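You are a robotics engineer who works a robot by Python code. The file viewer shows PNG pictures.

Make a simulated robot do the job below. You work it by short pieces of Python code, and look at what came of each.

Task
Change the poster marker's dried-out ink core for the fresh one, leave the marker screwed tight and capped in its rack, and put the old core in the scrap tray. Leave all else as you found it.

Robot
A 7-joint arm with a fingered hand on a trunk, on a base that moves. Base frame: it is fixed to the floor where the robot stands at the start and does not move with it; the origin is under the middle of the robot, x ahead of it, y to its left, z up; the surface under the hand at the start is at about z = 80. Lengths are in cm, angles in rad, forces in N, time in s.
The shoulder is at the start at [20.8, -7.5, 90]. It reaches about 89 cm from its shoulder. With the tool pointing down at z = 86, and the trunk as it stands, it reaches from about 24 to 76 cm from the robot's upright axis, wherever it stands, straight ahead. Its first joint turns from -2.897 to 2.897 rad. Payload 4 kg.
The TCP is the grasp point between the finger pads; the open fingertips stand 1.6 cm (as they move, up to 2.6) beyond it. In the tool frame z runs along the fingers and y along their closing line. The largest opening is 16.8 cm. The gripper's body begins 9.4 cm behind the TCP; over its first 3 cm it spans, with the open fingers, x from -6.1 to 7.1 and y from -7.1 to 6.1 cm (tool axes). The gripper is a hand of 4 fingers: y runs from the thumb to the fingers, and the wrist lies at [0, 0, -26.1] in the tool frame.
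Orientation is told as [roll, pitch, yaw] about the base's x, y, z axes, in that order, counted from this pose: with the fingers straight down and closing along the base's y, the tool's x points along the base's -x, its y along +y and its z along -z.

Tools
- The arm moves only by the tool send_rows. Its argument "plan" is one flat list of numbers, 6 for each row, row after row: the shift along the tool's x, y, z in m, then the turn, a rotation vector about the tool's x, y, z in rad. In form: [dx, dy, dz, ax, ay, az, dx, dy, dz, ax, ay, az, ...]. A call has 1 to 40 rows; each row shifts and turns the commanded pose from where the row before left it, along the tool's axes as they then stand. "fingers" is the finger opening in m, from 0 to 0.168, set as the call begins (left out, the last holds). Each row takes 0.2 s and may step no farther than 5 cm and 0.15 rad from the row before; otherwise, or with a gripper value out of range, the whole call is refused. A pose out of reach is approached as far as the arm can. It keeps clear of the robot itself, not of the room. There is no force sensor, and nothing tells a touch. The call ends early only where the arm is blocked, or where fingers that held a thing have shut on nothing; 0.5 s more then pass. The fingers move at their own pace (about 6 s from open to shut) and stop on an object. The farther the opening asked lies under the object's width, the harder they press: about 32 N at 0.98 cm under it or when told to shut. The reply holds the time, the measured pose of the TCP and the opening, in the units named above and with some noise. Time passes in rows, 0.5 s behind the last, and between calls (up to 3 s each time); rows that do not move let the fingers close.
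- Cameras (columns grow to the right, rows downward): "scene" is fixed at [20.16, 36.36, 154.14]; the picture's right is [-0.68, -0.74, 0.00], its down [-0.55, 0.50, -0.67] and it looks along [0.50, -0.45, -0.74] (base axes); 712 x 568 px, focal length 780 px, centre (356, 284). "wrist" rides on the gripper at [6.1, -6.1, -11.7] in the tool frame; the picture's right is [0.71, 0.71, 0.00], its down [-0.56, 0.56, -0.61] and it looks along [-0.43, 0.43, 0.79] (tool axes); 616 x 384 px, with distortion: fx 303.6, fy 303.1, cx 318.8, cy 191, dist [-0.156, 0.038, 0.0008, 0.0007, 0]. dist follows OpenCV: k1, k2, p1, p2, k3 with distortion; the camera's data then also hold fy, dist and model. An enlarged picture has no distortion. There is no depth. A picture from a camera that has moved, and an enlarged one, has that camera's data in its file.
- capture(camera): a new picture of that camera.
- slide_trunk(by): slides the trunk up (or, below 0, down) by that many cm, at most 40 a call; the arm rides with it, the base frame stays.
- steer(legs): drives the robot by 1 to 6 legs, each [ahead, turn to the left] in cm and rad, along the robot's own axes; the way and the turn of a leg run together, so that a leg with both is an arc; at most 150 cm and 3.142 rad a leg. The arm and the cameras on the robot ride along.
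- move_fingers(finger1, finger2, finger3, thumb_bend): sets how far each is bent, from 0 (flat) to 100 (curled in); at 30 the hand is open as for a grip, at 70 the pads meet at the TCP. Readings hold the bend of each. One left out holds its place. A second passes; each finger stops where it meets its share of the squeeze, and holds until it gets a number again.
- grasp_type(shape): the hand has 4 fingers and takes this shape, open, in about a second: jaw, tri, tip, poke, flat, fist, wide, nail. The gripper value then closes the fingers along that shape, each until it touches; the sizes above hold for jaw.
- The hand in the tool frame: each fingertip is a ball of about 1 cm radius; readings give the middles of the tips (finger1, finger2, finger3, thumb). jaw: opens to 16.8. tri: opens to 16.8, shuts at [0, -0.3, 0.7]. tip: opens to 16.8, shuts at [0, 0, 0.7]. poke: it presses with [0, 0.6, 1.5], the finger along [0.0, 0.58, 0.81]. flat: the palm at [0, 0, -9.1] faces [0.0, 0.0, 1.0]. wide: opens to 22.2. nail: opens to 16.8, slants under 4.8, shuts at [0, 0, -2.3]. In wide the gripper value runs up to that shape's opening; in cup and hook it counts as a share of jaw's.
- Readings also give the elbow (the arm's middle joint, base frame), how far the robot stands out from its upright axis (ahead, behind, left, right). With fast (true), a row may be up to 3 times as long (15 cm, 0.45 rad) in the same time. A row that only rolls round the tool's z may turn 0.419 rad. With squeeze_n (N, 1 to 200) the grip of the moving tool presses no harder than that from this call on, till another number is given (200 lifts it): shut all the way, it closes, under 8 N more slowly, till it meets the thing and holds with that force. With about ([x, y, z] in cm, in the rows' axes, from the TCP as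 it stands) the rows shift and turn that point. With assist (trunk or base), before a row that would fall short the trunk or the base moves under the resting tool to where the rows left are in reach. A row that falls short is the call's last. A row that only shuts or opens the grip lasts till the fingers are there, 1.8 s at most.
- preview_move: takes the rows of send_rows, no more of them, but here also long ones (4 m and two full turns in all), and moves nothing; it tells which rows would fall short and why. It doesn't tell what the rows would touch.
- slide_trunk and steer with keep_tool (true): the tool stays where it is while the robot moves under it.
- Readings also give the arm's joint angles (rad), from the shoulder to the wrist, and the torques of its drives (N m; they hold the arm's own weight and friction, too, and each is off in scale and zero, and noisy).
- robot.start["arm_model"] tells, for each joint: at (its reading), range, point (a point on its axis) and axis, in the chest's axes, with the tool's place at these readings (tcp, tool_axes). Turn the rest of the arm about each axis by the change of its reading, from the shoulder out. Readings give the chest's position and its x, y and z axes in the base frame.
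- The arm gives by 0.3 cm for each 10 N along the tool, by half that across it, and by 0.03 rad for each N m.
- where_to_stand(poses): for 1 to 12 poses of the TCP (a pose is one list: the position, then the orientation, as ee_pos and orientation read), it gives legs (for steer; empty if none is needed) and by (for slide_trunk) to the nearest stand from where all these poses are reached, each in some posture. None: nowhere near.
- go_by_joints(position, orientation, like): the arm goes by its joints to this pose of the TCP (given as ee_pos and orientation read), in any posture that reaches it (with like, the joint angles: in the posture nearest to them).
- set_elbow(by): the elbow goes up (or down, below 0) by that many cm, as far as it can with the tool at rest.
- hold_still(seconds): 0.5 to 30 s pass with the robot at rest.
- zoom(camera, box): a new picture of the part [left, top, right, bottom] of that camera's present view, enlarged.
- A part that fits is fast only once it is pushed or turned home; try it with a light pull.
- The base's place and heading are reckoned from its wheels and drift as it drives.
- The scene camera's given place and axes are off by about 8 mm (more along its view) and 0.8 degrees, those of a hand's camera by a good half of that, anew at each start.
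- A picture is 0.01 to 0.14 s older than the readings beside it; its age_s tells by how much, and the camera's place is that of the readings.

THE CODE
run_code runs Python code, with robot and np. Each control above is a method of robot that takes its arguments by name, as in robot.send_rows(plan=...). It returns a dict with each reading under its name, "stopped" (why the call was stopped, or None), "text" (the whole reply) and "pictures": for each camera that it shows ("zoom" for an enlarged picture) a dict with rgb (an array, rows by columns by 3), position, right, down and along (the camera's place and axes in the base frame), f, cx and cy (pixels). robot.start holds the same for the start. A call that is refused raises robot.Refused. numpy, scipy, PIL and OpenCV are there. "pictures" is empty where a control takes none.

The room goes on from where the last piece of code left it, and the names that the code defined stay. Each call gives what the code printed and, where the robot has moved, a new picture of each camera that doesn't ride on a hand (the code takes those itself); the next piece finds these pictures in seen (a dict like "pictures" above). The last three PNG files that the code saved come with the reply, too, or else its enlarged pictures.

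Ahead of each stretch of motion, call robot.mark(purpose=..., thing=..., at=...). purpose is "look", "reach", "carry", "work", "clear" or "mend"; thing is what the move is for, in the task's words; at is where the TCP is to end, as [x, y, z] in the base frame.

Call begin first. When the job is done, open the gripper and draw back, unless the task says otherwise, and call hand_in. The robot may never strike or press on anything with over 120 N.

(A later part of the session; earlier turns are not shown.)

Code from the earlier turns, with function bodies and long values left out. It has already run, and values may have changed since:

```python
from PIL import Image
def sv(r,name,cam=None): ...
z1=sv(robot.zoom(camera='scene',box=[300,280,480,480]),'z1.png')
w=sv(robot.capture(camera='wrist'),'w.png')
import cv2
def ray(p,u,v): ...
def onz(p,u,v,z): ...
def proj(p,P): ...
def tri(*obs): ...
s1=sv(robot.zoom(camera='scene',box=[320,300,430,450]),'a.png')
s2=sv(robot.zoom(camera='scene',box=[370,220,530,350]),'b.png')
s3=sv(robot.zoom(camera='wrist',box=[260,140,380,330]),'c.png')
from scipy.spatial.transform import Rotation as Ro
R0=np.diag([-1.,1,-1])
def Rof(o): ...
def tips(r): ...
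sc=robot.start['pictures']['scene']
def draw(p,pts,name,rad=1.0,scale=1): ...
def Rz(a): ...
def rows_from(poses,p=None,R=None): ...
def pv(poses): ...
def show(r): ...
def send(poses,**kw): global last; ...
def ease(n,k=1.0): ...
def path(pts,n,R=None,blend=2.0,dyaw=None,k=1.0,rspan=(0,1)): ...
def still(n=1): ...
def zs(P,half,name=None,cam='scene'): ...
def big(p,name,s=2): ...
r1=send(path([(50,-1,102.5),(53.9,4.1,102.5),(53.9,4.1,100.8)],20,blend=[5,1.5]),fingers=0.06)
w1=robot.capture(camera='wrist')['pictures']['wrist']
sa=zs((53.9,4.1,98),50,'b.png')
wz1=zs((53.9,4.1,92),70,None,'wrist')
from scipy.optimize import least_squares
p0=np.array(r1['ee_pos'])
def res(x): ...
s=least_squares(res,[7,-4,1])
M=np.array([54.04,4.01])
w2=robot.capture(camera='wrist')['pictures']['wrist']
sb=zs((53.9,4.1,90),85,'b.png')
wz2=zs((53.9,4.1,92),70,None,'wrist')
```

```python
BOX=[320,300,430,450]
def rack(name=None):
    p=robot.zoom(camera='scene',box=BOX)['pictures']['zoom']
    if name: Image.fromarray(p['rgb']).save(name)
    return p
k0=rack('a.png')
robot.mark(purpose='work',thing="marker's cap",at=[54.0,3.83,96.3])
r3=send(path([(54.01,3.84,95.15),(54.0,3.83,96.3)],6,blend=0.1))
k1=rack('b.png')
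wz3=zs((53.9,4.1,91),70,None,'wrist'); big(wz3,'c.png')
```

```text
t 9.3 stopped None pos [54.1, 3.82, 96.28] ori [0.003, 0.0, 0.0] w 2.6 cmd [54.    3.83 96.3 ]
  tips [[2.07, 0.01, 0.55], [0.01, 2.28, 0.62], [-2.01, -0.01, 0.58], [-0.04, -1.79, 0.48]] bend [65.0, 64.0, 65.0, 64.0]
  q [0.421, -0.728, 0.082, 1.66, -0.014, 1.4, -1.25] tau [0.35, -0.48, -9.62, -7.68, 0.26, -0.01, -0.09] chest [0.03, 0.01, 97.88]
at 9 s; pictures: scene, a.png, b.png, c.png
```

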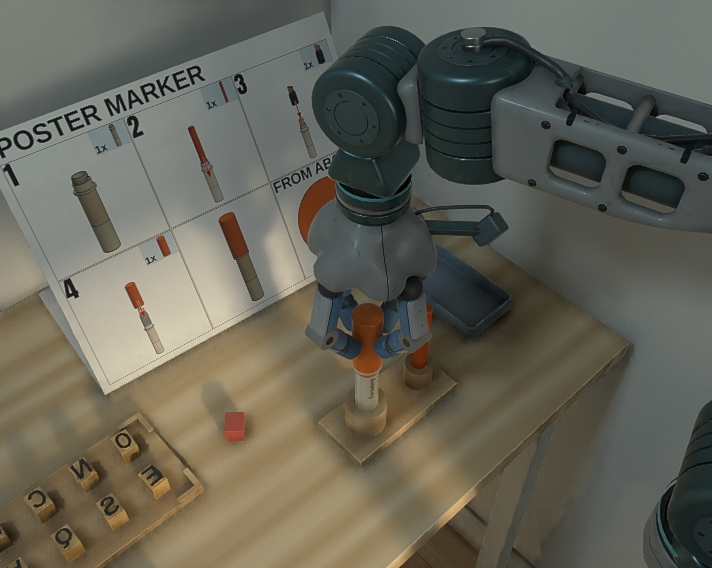

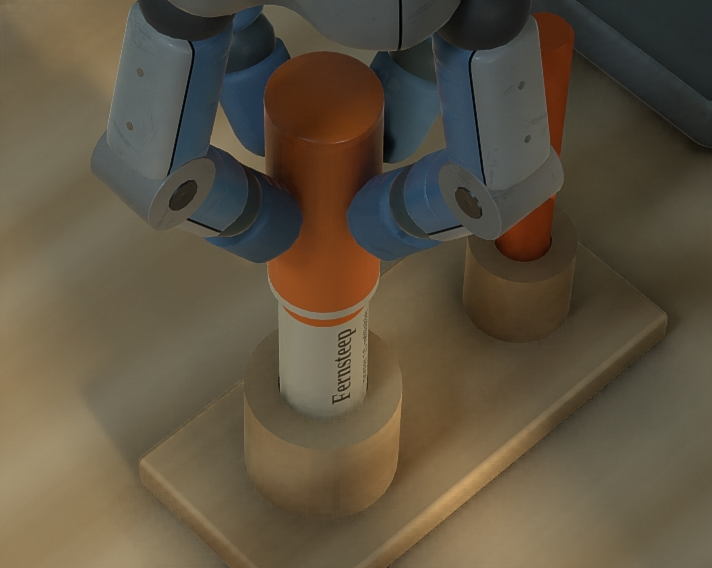

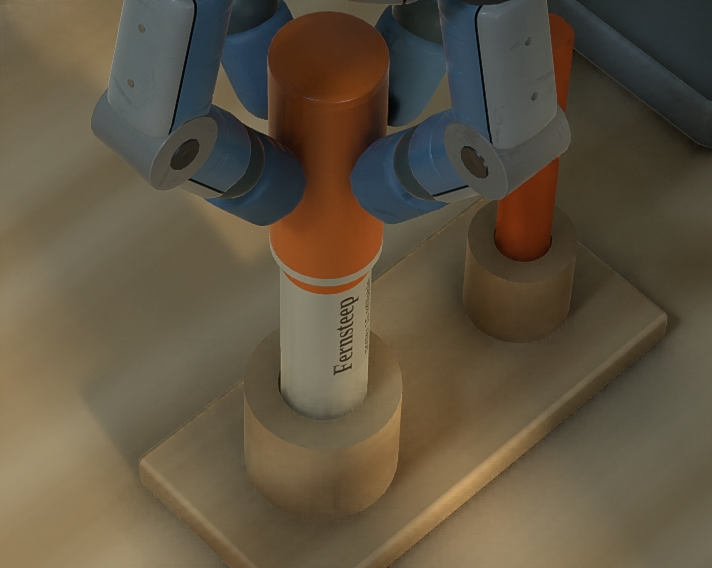

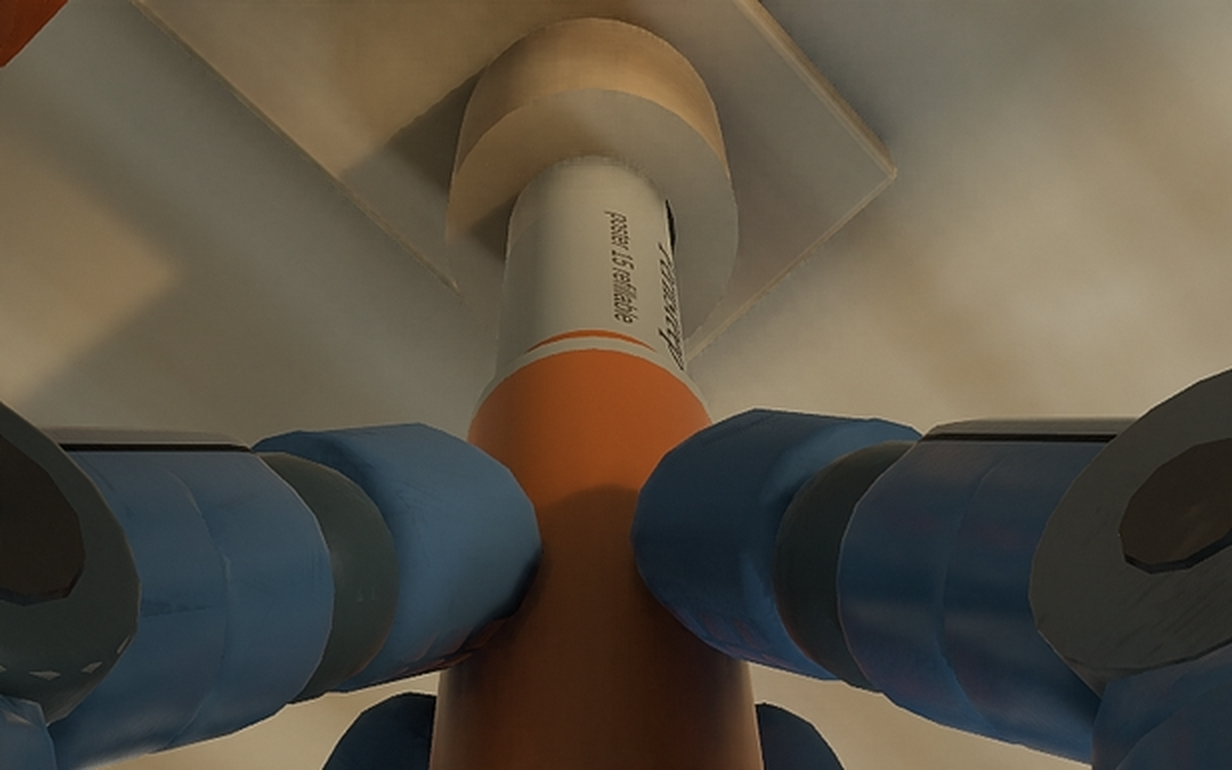

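```python
w3=robot.capture(camera='wrist')['pictures']['wrist']; big(w3,'a.png')
p=robot.zoom(camera='wrist',box=[470,180,616,384])['pictures']['zoom']; big(p,'b.png'); wz4=p
Image.fromarray(s3['rgb'][200:385,370:616]).resize((984,740),Image.LANCZOS).save('c.png')
```

```text
at 9 s; pictures: a.png, b.png, c.png
```

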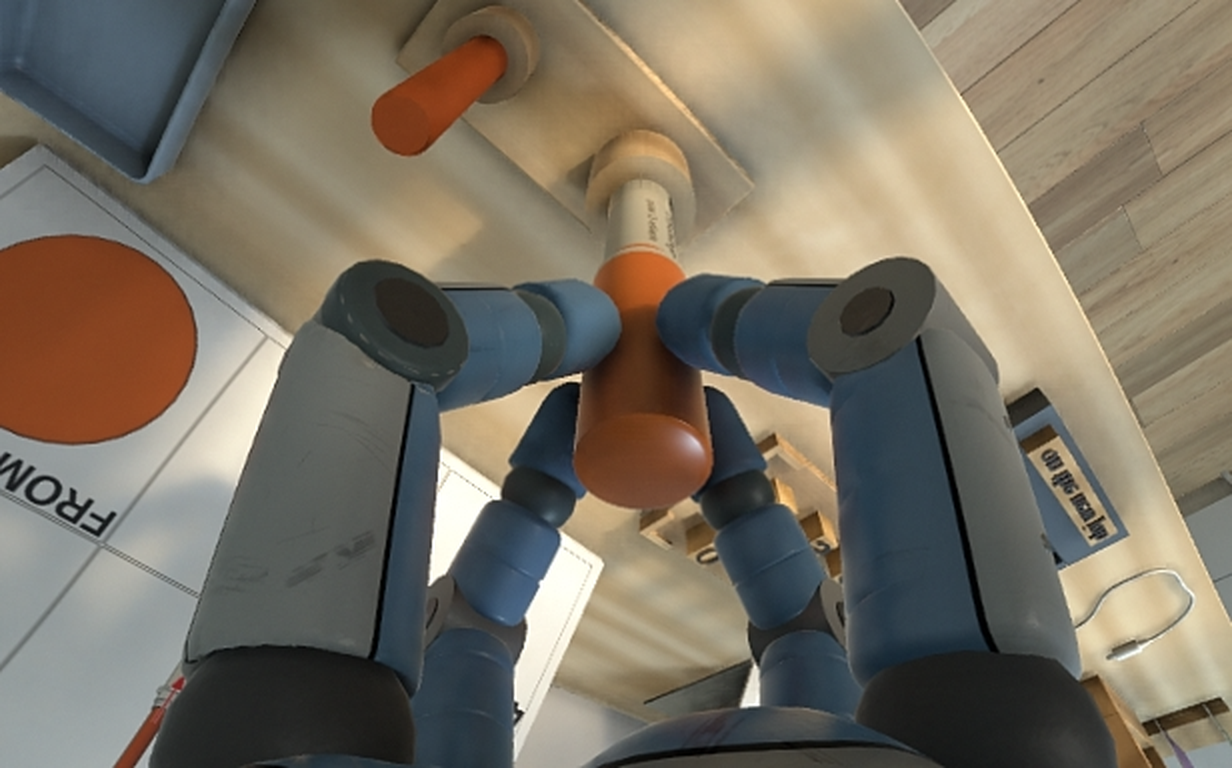

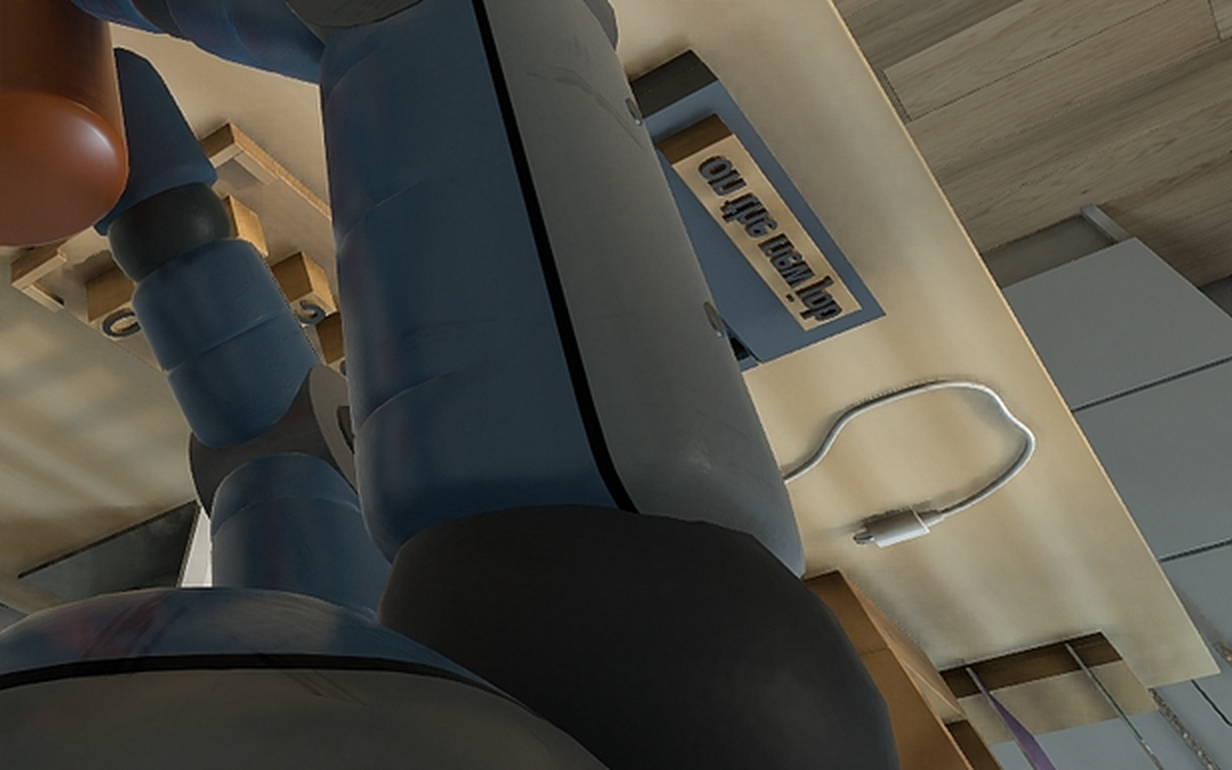

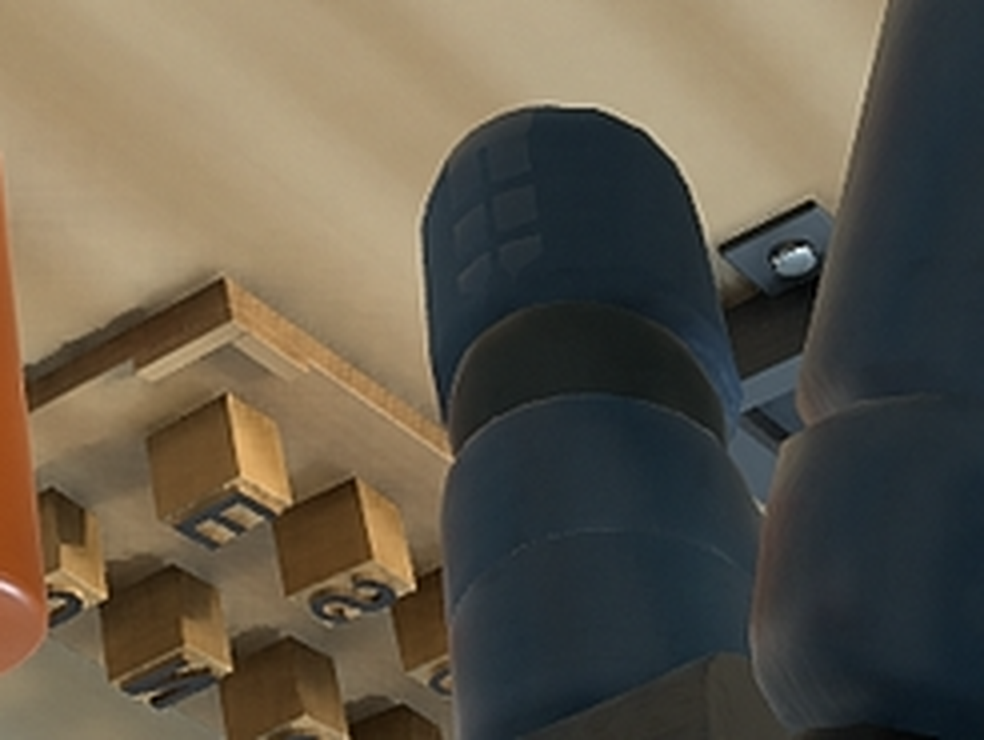

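```python
def shift(a,b,box,search=45):
    x0,y0,x1,y1=box
    A=cv2.cvtColor(a['rgb'],cv2.COLOR_RGB2GRAY).astype(np.float32);B=cv2.cvtColor(b['rgb'],cv2.COLOR_RGB2GRAY).astype(np.float32)
    t=A[y0:y1,x0:x1]; X0,Y0=max(0,x0-search),max(0,y0-search)
    m=cv2.matchTemplate(B[Y0:y1+search,X0:x1+search],t,cv2.TM_CCOEFF_NORMED); _,mv,_,(i,j)=cv2.minMaxLoc(m)
    f=lambda l,c,r:0.5*(l-r)/(l-2*c+r)
    dx=f(*m[j,i-1:i+2]) if 0<i<m.shape[1]-1 else 0; dy=f(*m[j-1:j+2,i]) if 0<j<m.shape[0]-1 else 0
    return round(float(X0+i+dx-x0),2),round(float(Y0+j+dy-y0),2),round(mv,2)
for n,bx in dict(text=(328,330,360,405),collar=(272,280,380,328),rackL=(130,430,190,500),rackR=(630,290,680,350),sock=(240,430,405,520)).items():
    print(n,shift(s1,k0,bx),shift(s1,k1,bx))
Image.fromarray(np.hstack([p['rgb'][230:460,235:415] for p in (s1,k0,k1)])).resize((1620,690),Image.LANCZOS).save('a.png')
p=zs((53.55,4.25,86),25,'b.png')
p=zs((54.3,4.25,86),32,None,'wrist'); big(p,'c.png')
```

```text
text (-1.44, -0.41, 0.85) (0.92, -31.15, 0.78)
collar (-2.39, 0.71, 0.95) (0.09, -32.31, 0.93)
rackL (-0.03, 0.03, 0.99) (-0.03, 0.01, 1.0)
rackR (0.3, 0.19, 0.81) (0.12, 0.1, 0.95)
sock (0.0, 0.03, 1.0) (0.01, 0.02, 1.0)
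at 9 s; pictures: a.png, b.png, c.png
```

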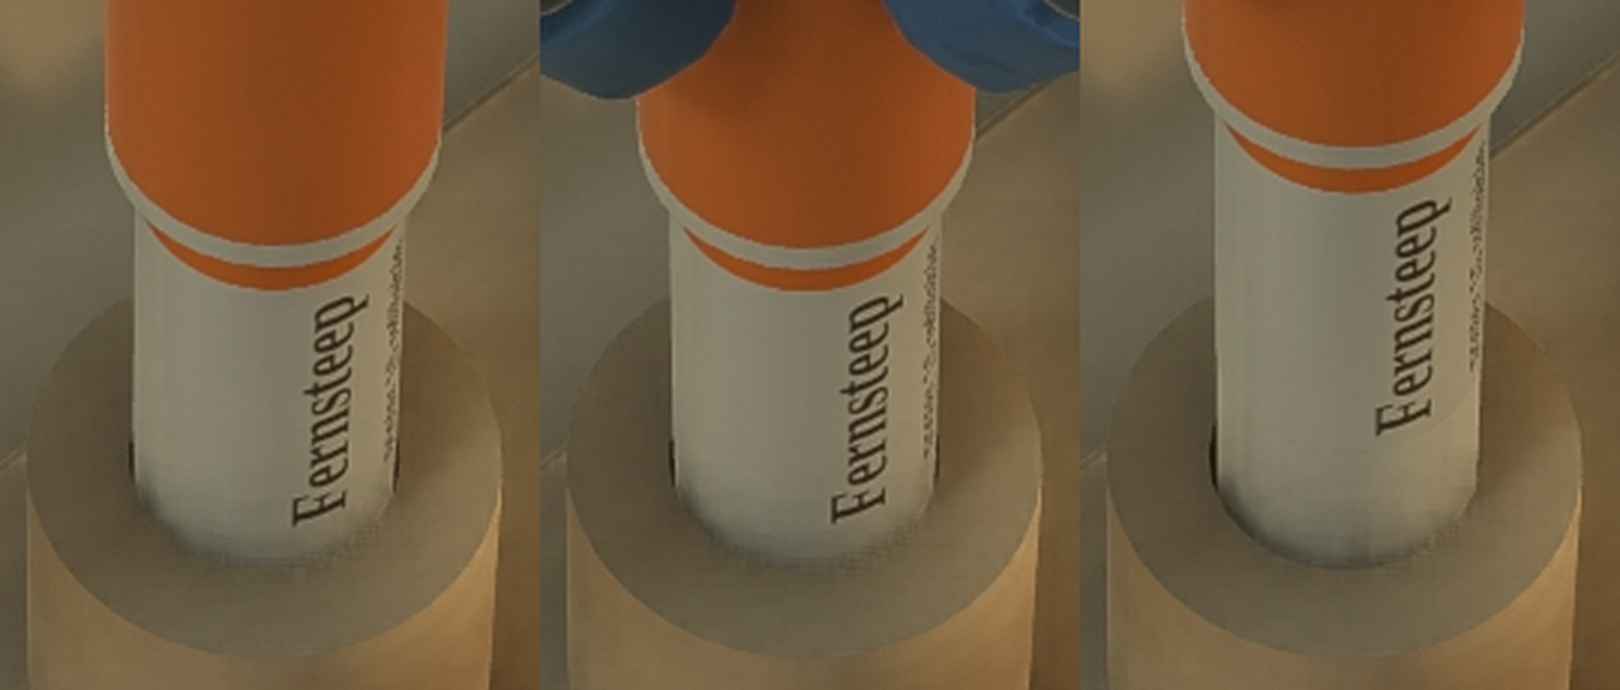

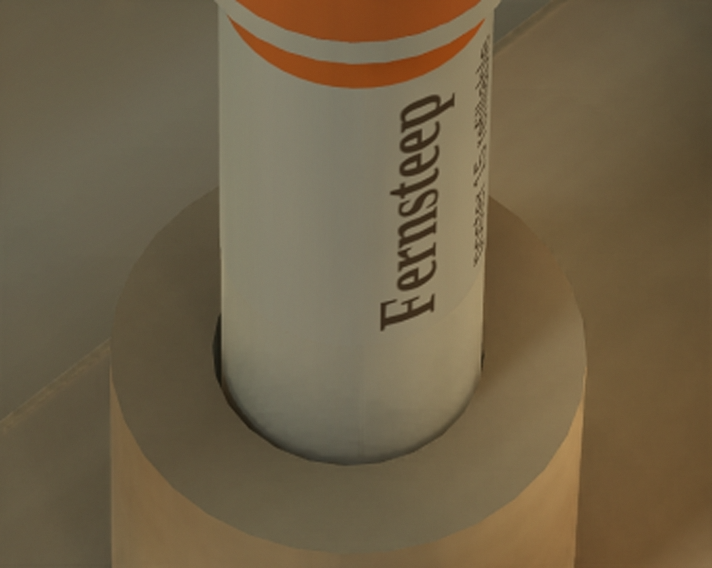

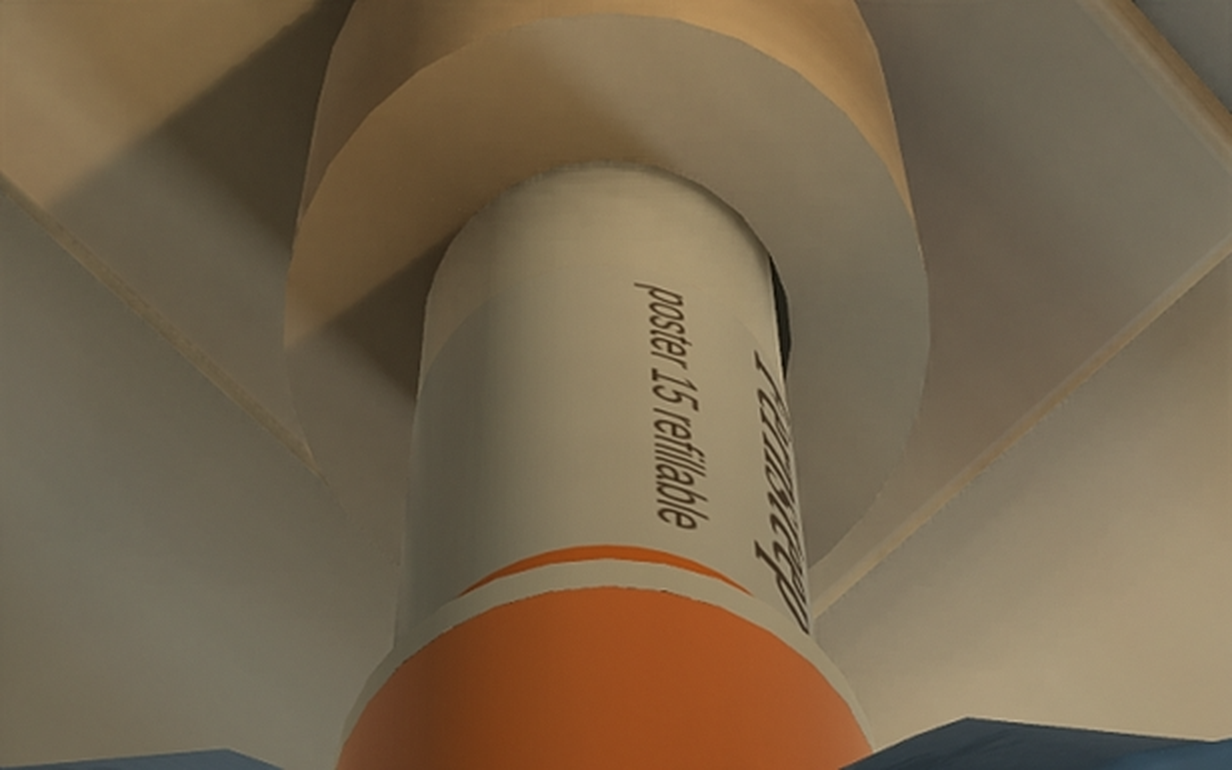

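```python
AM=robot.start['arm_model']
def fk(q):
    R=np.eye(3);t=np.zeros(3);ax=[];pt=[]
    for i in range(7):
        a=R@np.array(AM['axis'][i]);p=R@np.array(AM['point'][i])+t;ax.append(a);pt.append(p)
        Q=Ro.from_rotvec(a*(q[i]-AM['at'][i])).as_matrix();R=Q@R;t=Q@(t-p)+p
    return R@np.array(AM['tcp'])+t,np.array(ax),np.array(pt)
def force(r,ref):
    p,ax,pt=fk(r['joint angles']); J=np.cross(ax,(p-pt)/100)
    d=np.array(r['joint torques'])-np.array(ref['joint torques'])
    W=np.array([1/.3,1/.3,1/.3,1/.3,1/.15,1/.1,1/.05])
    F=-np.linalg.lstsq(J*W[:,None],d*W,rcond=None)[0]
    print('  force on tool',F.round(1),'dtau',d.round(2)); return F
robot.mark(purpose='mend',thing='marker in its rack',at=[54.0,3.87,94.8])
r4=send(path([(54.0,3.87,95.2)],4)); force(r4,r3); k2=rack('a.png'); print(shift(s1,k2,(272,280,380,328)))
r5=send(path([(54.0,3.87,94.75)],3)); force(r5,r3); k3=rack('b.png'); print(shift(s1,k3,(272,280,380,328)))
p=zs((54.3,4.25,86),32,None,'wrist'); big(p,'c.png')
```

```text
t 10.6 stopped None pos [53.93, 3.75, 95.23] ori [0.003, 0.0, 0.0] w 2.6 cmd [54.    3.87 95.2 ]
  tips [[2.07, 0.01, 0.55], [0.01, 2.28, 0.62], [-2.01, -0.01, 0.58], [-0.04, -1.79, 0.48]] bend [65.0, 64.0, 65.0, 64.0]
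  q [0.426, -0.737, 0.086, 1.695, -0.007, 1.361, -1.253] tau [0.71, 0.22, -8.97, -7.76, 0.1, 0.07, -0.01] chest [0.02, 0.01, 97.88]
  force on tool [-0.1  0.8  0.9] dtau [ 0.36  0.7   0.65 -0.08 -0.16  0.08  0.08]
(-0.3, -6.12, 0.98)
t 11.7 stopped None pos [54.0, 3.83, 94.95] ori [0.003, -0.002, 0.0] w 2.61 cmd [54.    3.87 94.75]
  tips [[2.02, 0.05, 0.6], [0.01, 2.28, 0.62], [-2.01, -0.01, 0.58], [-0.04, -1.79, 0.48]] bend [65.0, 64.0, 65.0, 64.0]
  q [0.428, -0.738, 0.086, 1.705, -0.009, 1.347, -1.251] tau [0.37, -0.4, -7.73, -6.03, 0.2, 0.04, -0.07] chest [0.0, 0.0, 97.88]
  force on tool [0.2 0.  5.5] dtau [ 0.02  0.08  1.89  1.65 -0.06  0.05  0.02]
(-0.31, -0.31, 0.97)
at 12 s; pictures: scene, a.png, b.png, c.png
```

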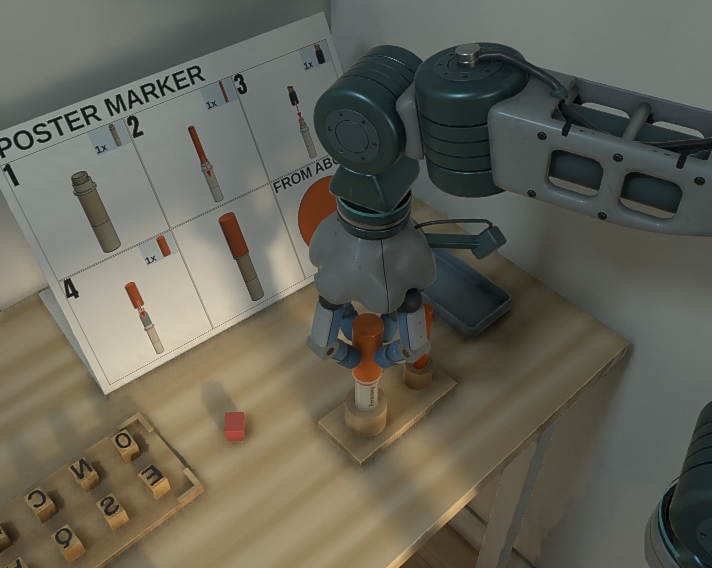

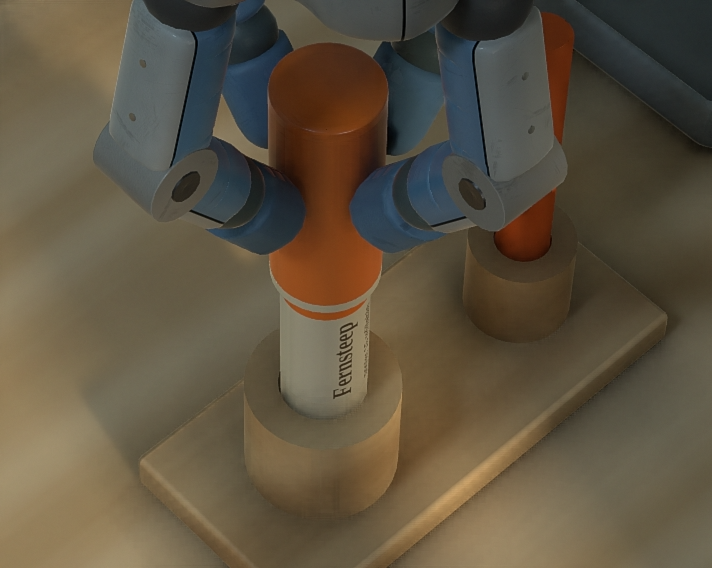

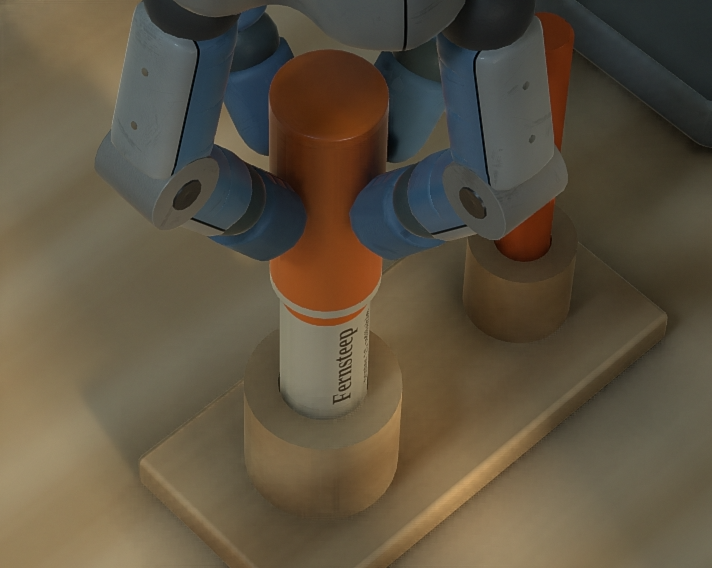

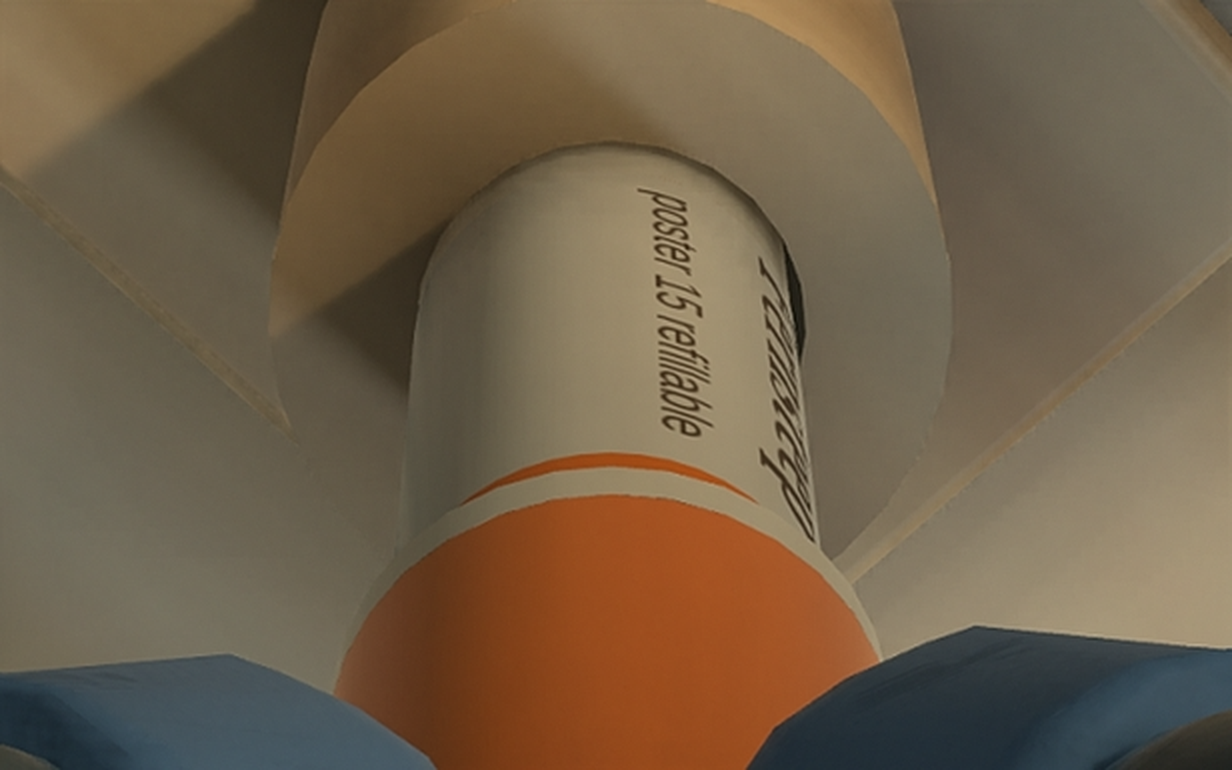

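```python
def rk(name='a.png'):
    k=rack(name); print('  rack',shift(s1,k,(130,430,190,500),15),shift(s1,k,(630,290,680,350),15),'sock',shift(s1,k,(240,430,405,520),15),'text',shift(s1,k,(328,330,360,405)),'collar',shift(s1,k,(272,280,380,328))); return k
robot.mark(purpose='work',thing="marker's cap",at=[54.0,4.45,95.0])
r6=send(path([(54.0,4.45,95.0)],4)); force(r6,r3); k4=rk()
p=zs((54.3,4.25,89),50,None,'wrist'); big(p,'c.png')
```

```text
t 13.0 stopped None pos [53.9, 4.37, 94.93] ori [-0.003, 0.0, -0.003] w 2.61 cmd [54.    4.45 95.  ]
  tips [[2.15, -0.06, 0.61], [0.01, 2.28, 0.62], [-2.01, -0.01, 0.58], [-0.04, -1.79, 0.48]] bend [65.0, 64.0, 65.0, 64.0]
  q [0.414, -0.745, 0.089, 1.698, 0.017, 1.356, -1.255] tau [-0.95, -1.42, -9.73, -7.97, -0.06, -0.22, -0.1] chest [0.03, -0.01, 97.87]
  force on tool [ 0.  -2.7 -0.2] dtau [-1.3  -0.94 -0.11 -0.29 -0.32 -0.21 -0.01]
  rack (-0.02, 0.03, 0.99) (0.29, 0.14, 0.78) sock (0.01, 0.07, 1.0) text (-7.08, 3.89, 0.72) collar (-10.8, 6.69, 0.86)
at 13 s; pictures: scene, a.png, c.png
```

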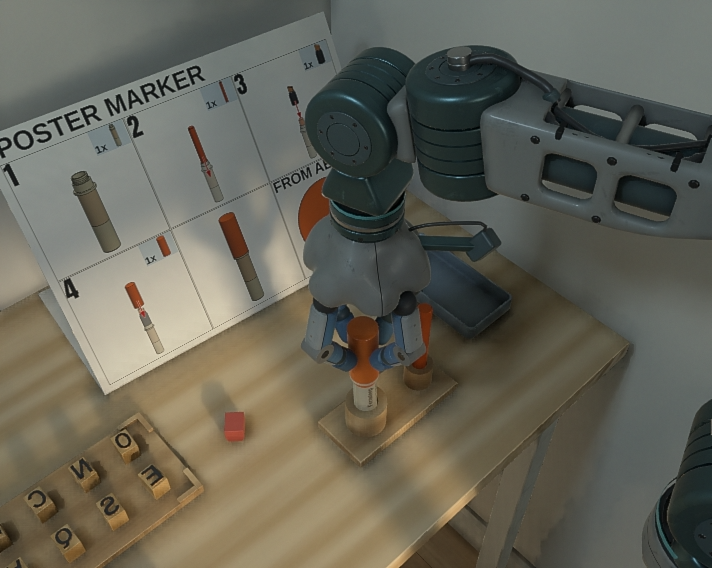

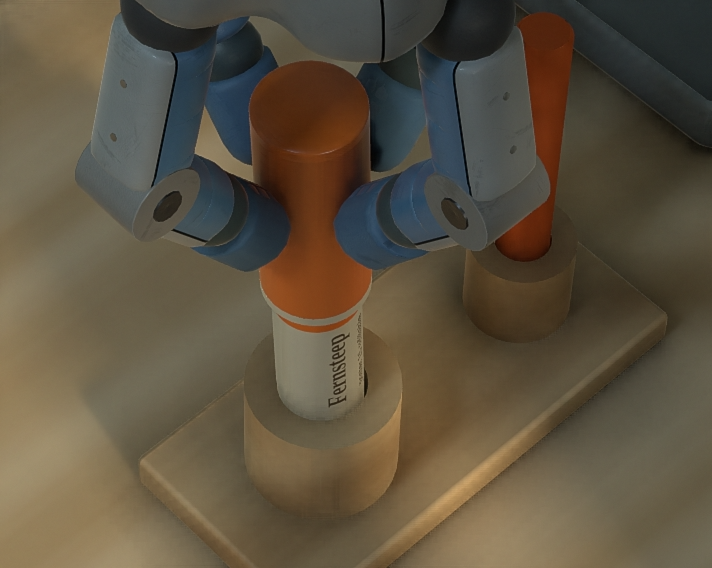

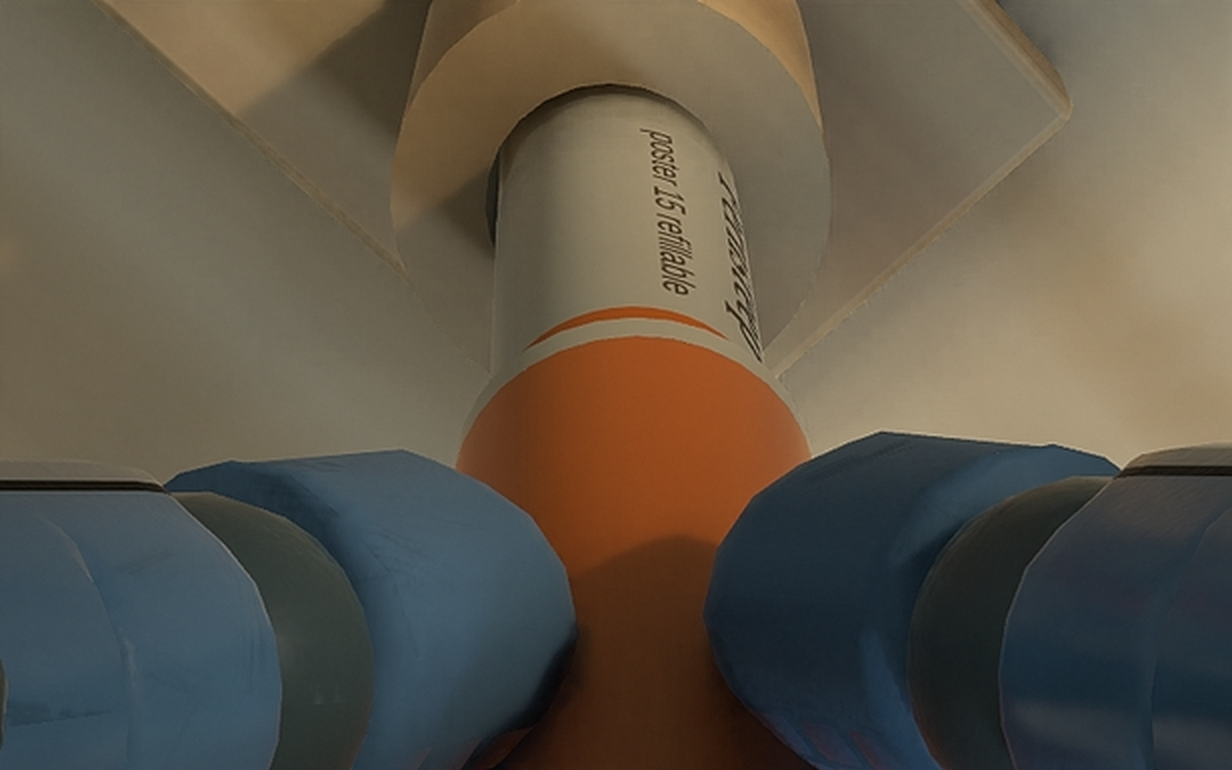

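```python
robot.mark(purpose='work',thing="marker's cap",at=[54.0,5.0,95.0])
r7=send(path([(54.0,5.0,94.95)],4)); force(r7,r3); k5=rk()
p=zs((54.3,4.5,89),50,None,'wrist'); big(p,'c.png')
```

```text
t 14.3 stopped None pos [54.01, 4.59, 95.09] ori [-0.005, 0.001, -0.004] w 2.61 cmd [54.    5.   94.95]
  tips [[2.15, -0.06, 0.61], [0.01, 2.28, 0.62], [-2.01, -0.01, 0.58], [-0.04, -1.79, 0.48]] bend [65.0, 64.0, 65.0, 64.0]
  q [0.405, -0.747, 0.093, 1.695, 0.033, 1.36, -1.258] tau [-4.2, -3.53, -9.06, -8.72, -0.91, -0.9, -0.07] chest [-0.03, -0.15, 97.95]
  force on tool [-0.6 -9.6  1.2] dtau [-4.55 -3.05  0.56 -1.04 -1.17 -0.89  0.02]
  rack (-0.01, 0.02, 0.99) (0.37, 0.21, 0.77) sock (0.02, 0.07, 0.99) text (-8.41, 4.78, 0.61) collar (-13.79, 8.93, 0.81)
at 14 s; pictures: scene, a.png, c.png
```

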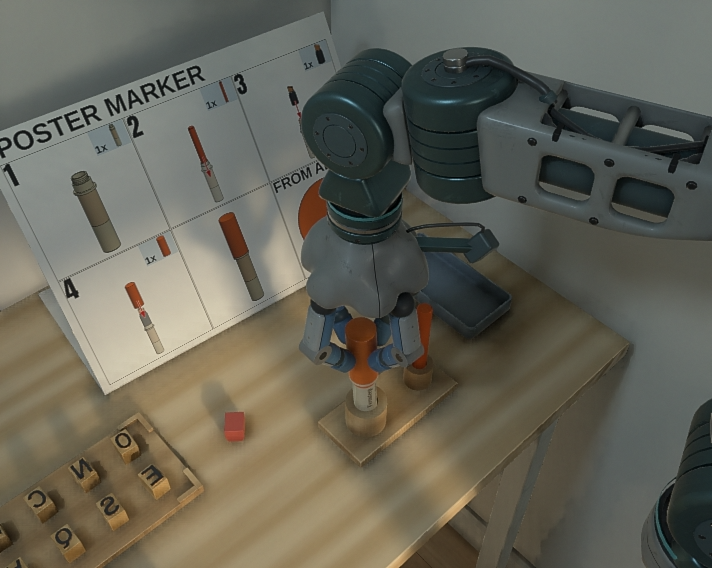

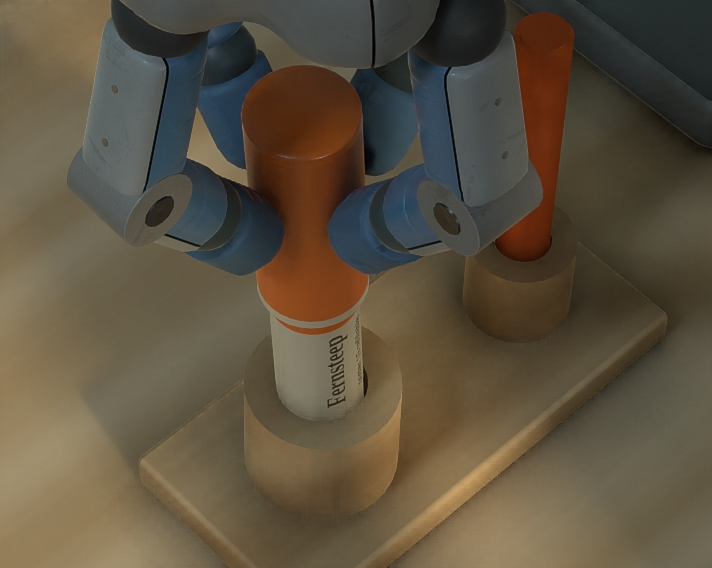

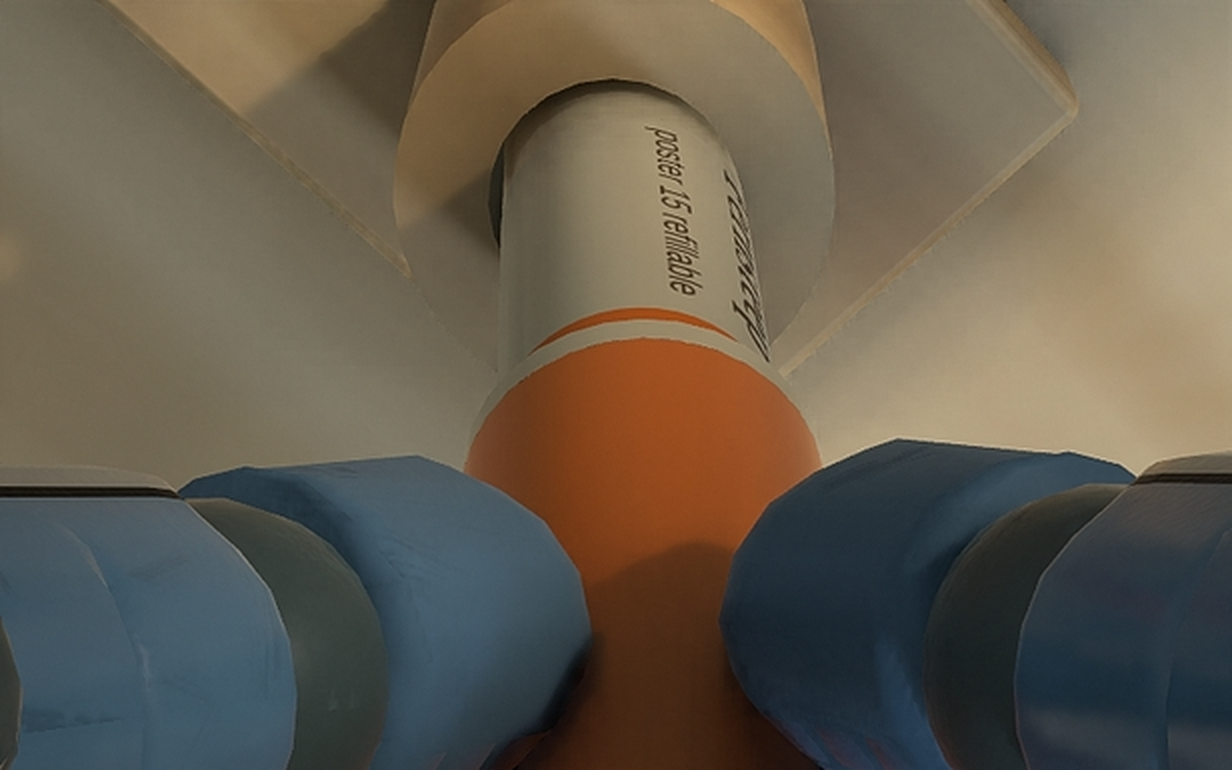

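```python
robot.mark(purpose='work',thing="marker's cap",at=[54.0,5.05,95.9])
r8=send(path([(54.0,5.05,95.9)],5)); force(r8,r3); k6=rk()
p=zs((54.3,4.5,89),50,None,'wrist'); big(p,'c.png')
```

```text
t 15.8 stopped None pos [54.04, 4.46, 95.73] ori [-0.005, 0.001, -0.006] w 2.5 cmd [54.    5.05 95.9 ]
  tips [[2.15, -0.06, 0.61], [0.03, 2.21, 0.67], [-2.01, -0.01, 0.58], [-0.06, -1.92, 0.66]] bend [65.0, 64.0, 65.0, 64.0]
  q [0.4, -0.744, 0.087, 1.677, 0.037, 1.382, -1.26] tau [-4.95, -4.48, -10.61, -9.82, -1.38, -0.92, 0.0] chest [-0.0, -0.17, 97.95]
  force on tool [  0.1 -11.8  -3. ] dtau [-5.3  -4.   -0.99 -2.14 -1.64 -0.91  0.09]
  rack (-0.0, 0.01, 0.99) (0.3, 0.17, 0.8) sock (0.03, 0.05, 0.99) text (-6.94, 4.02, 0.68) collar (-11.62, 7.75, 0.79)
at 16 s; pictures: scene, a.png, c.png
```

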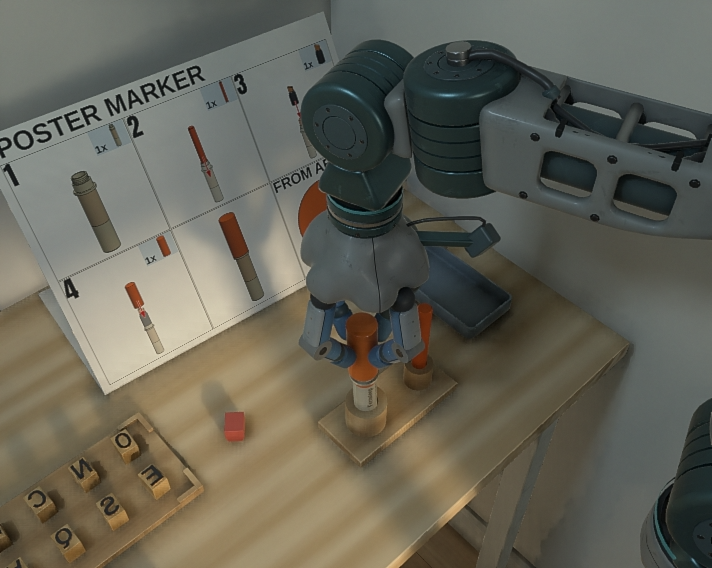

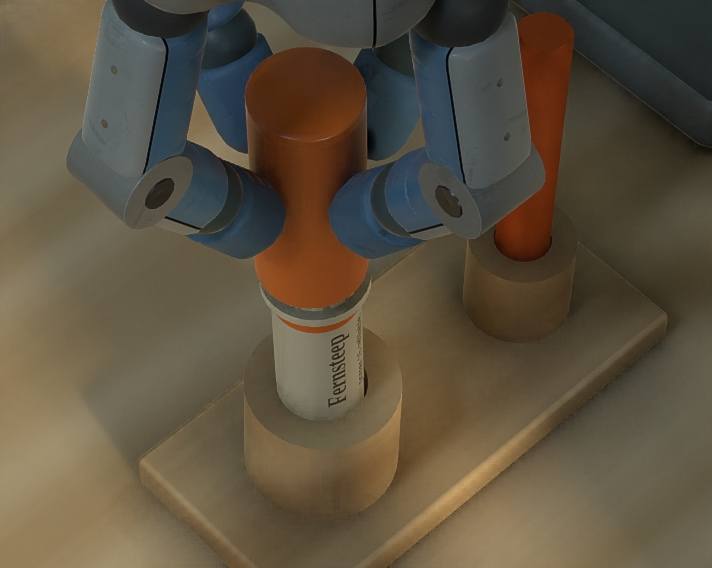

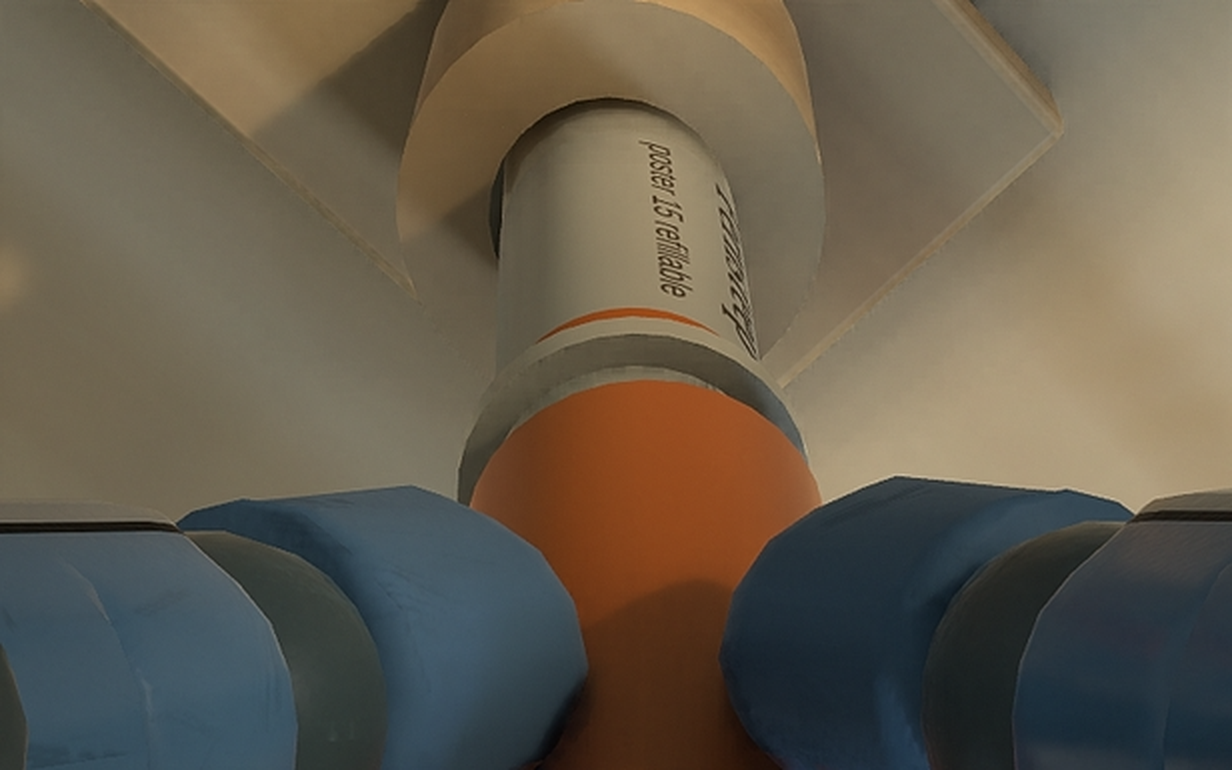

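```python
robot.mark(purpose='work',thing="marker's cap",at=[54.0,4.05,103.5])
r9=send(path([(54.0,4.65,96.7),(54.0,4.15,98.3)],6,k=0.5)); force(r9,r3); k7=rk()
sh=shift(s1,k7,(328,330,360,405))
if abs(sh[1])<8 and sh[2]>0.55:
    r10=send(path([(54.0,4.05,103.5)],7,k=0.7)); force(r10,r3); k8=rk('b.png')
p=zs((54.3,4.2,93),70,None,'wrist'); big(p,'c.png')
```

```text
t 17.5 stopped None pos [54.06, 4.22, 98.34] ori [0.001, -0.001, 0.0] w 2.54 cmd [54.    4.15 98.3 ]
  tips [[2.15, -0.06, 0.61], [0.03, 2.21, 0.67], [-2.01, -0.01, 0.58], [-0.06, -1.92, 0.66]] bend [65.0, 64.0, 65.0, 64.0]
  q [0.398, -0.712, 0.073, 1.6, 0.0, 1.466, -1.258] tau [-0.13, -0.3, -8.85, -7.69, 0.18, 0.04, -0.06] chest [0.04, 0.09, 97.97]
  force on tool [ 0.1 -0.5  1.3] dtau [-0.48  0.18  0.77 -0.01 -0.08  0.05  0.03]
  rack (-0.02, 0.02, 0.99) (0.07, 0.07, 0.99) sock (0.0, 0.03, 1.0) text (-2.09, 1.04, 0.87) collar (-4.1, -29.23, 0.66)
t 19.4 stopped None pos [53.9, 4.06, 103.45] ori [0.001, -0.001, 0.0] w 2.53 cmd [ 54.     4.05 103.5 ]
  tips [[2.15, -0.06, 0.61], [0.03, 2.21, 0.67], [-2.01, -0.01, 0.58], [-0.06, -1.92, 0.66]] bend [65.0, 64.0, 65.0, 65.0]
  q [0.36, -0.658, 0.077, 1.417, -0.002, 1.648, -1.272] tau [0.06, -0.31, -8.71, -7.17, 0.0, -0.08, -0.01] chest [0.04, 0.1, 97.97]
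  force on tool [-0.2 -0.4  2.4] dtau [-0.29  0.17  0.91  0.51 -0.26 -0.07  0.08]
  rack (-0.01, 0.02, 0.99) (0.04, 0.04, 0.99) sock (0.0, 0.0, 1.0) text (1.35, -1.04, 0.9) collar (2.69, -34.24, 0.66)
at 19 s; pictures: scene, a.png, b.png, c.png
```

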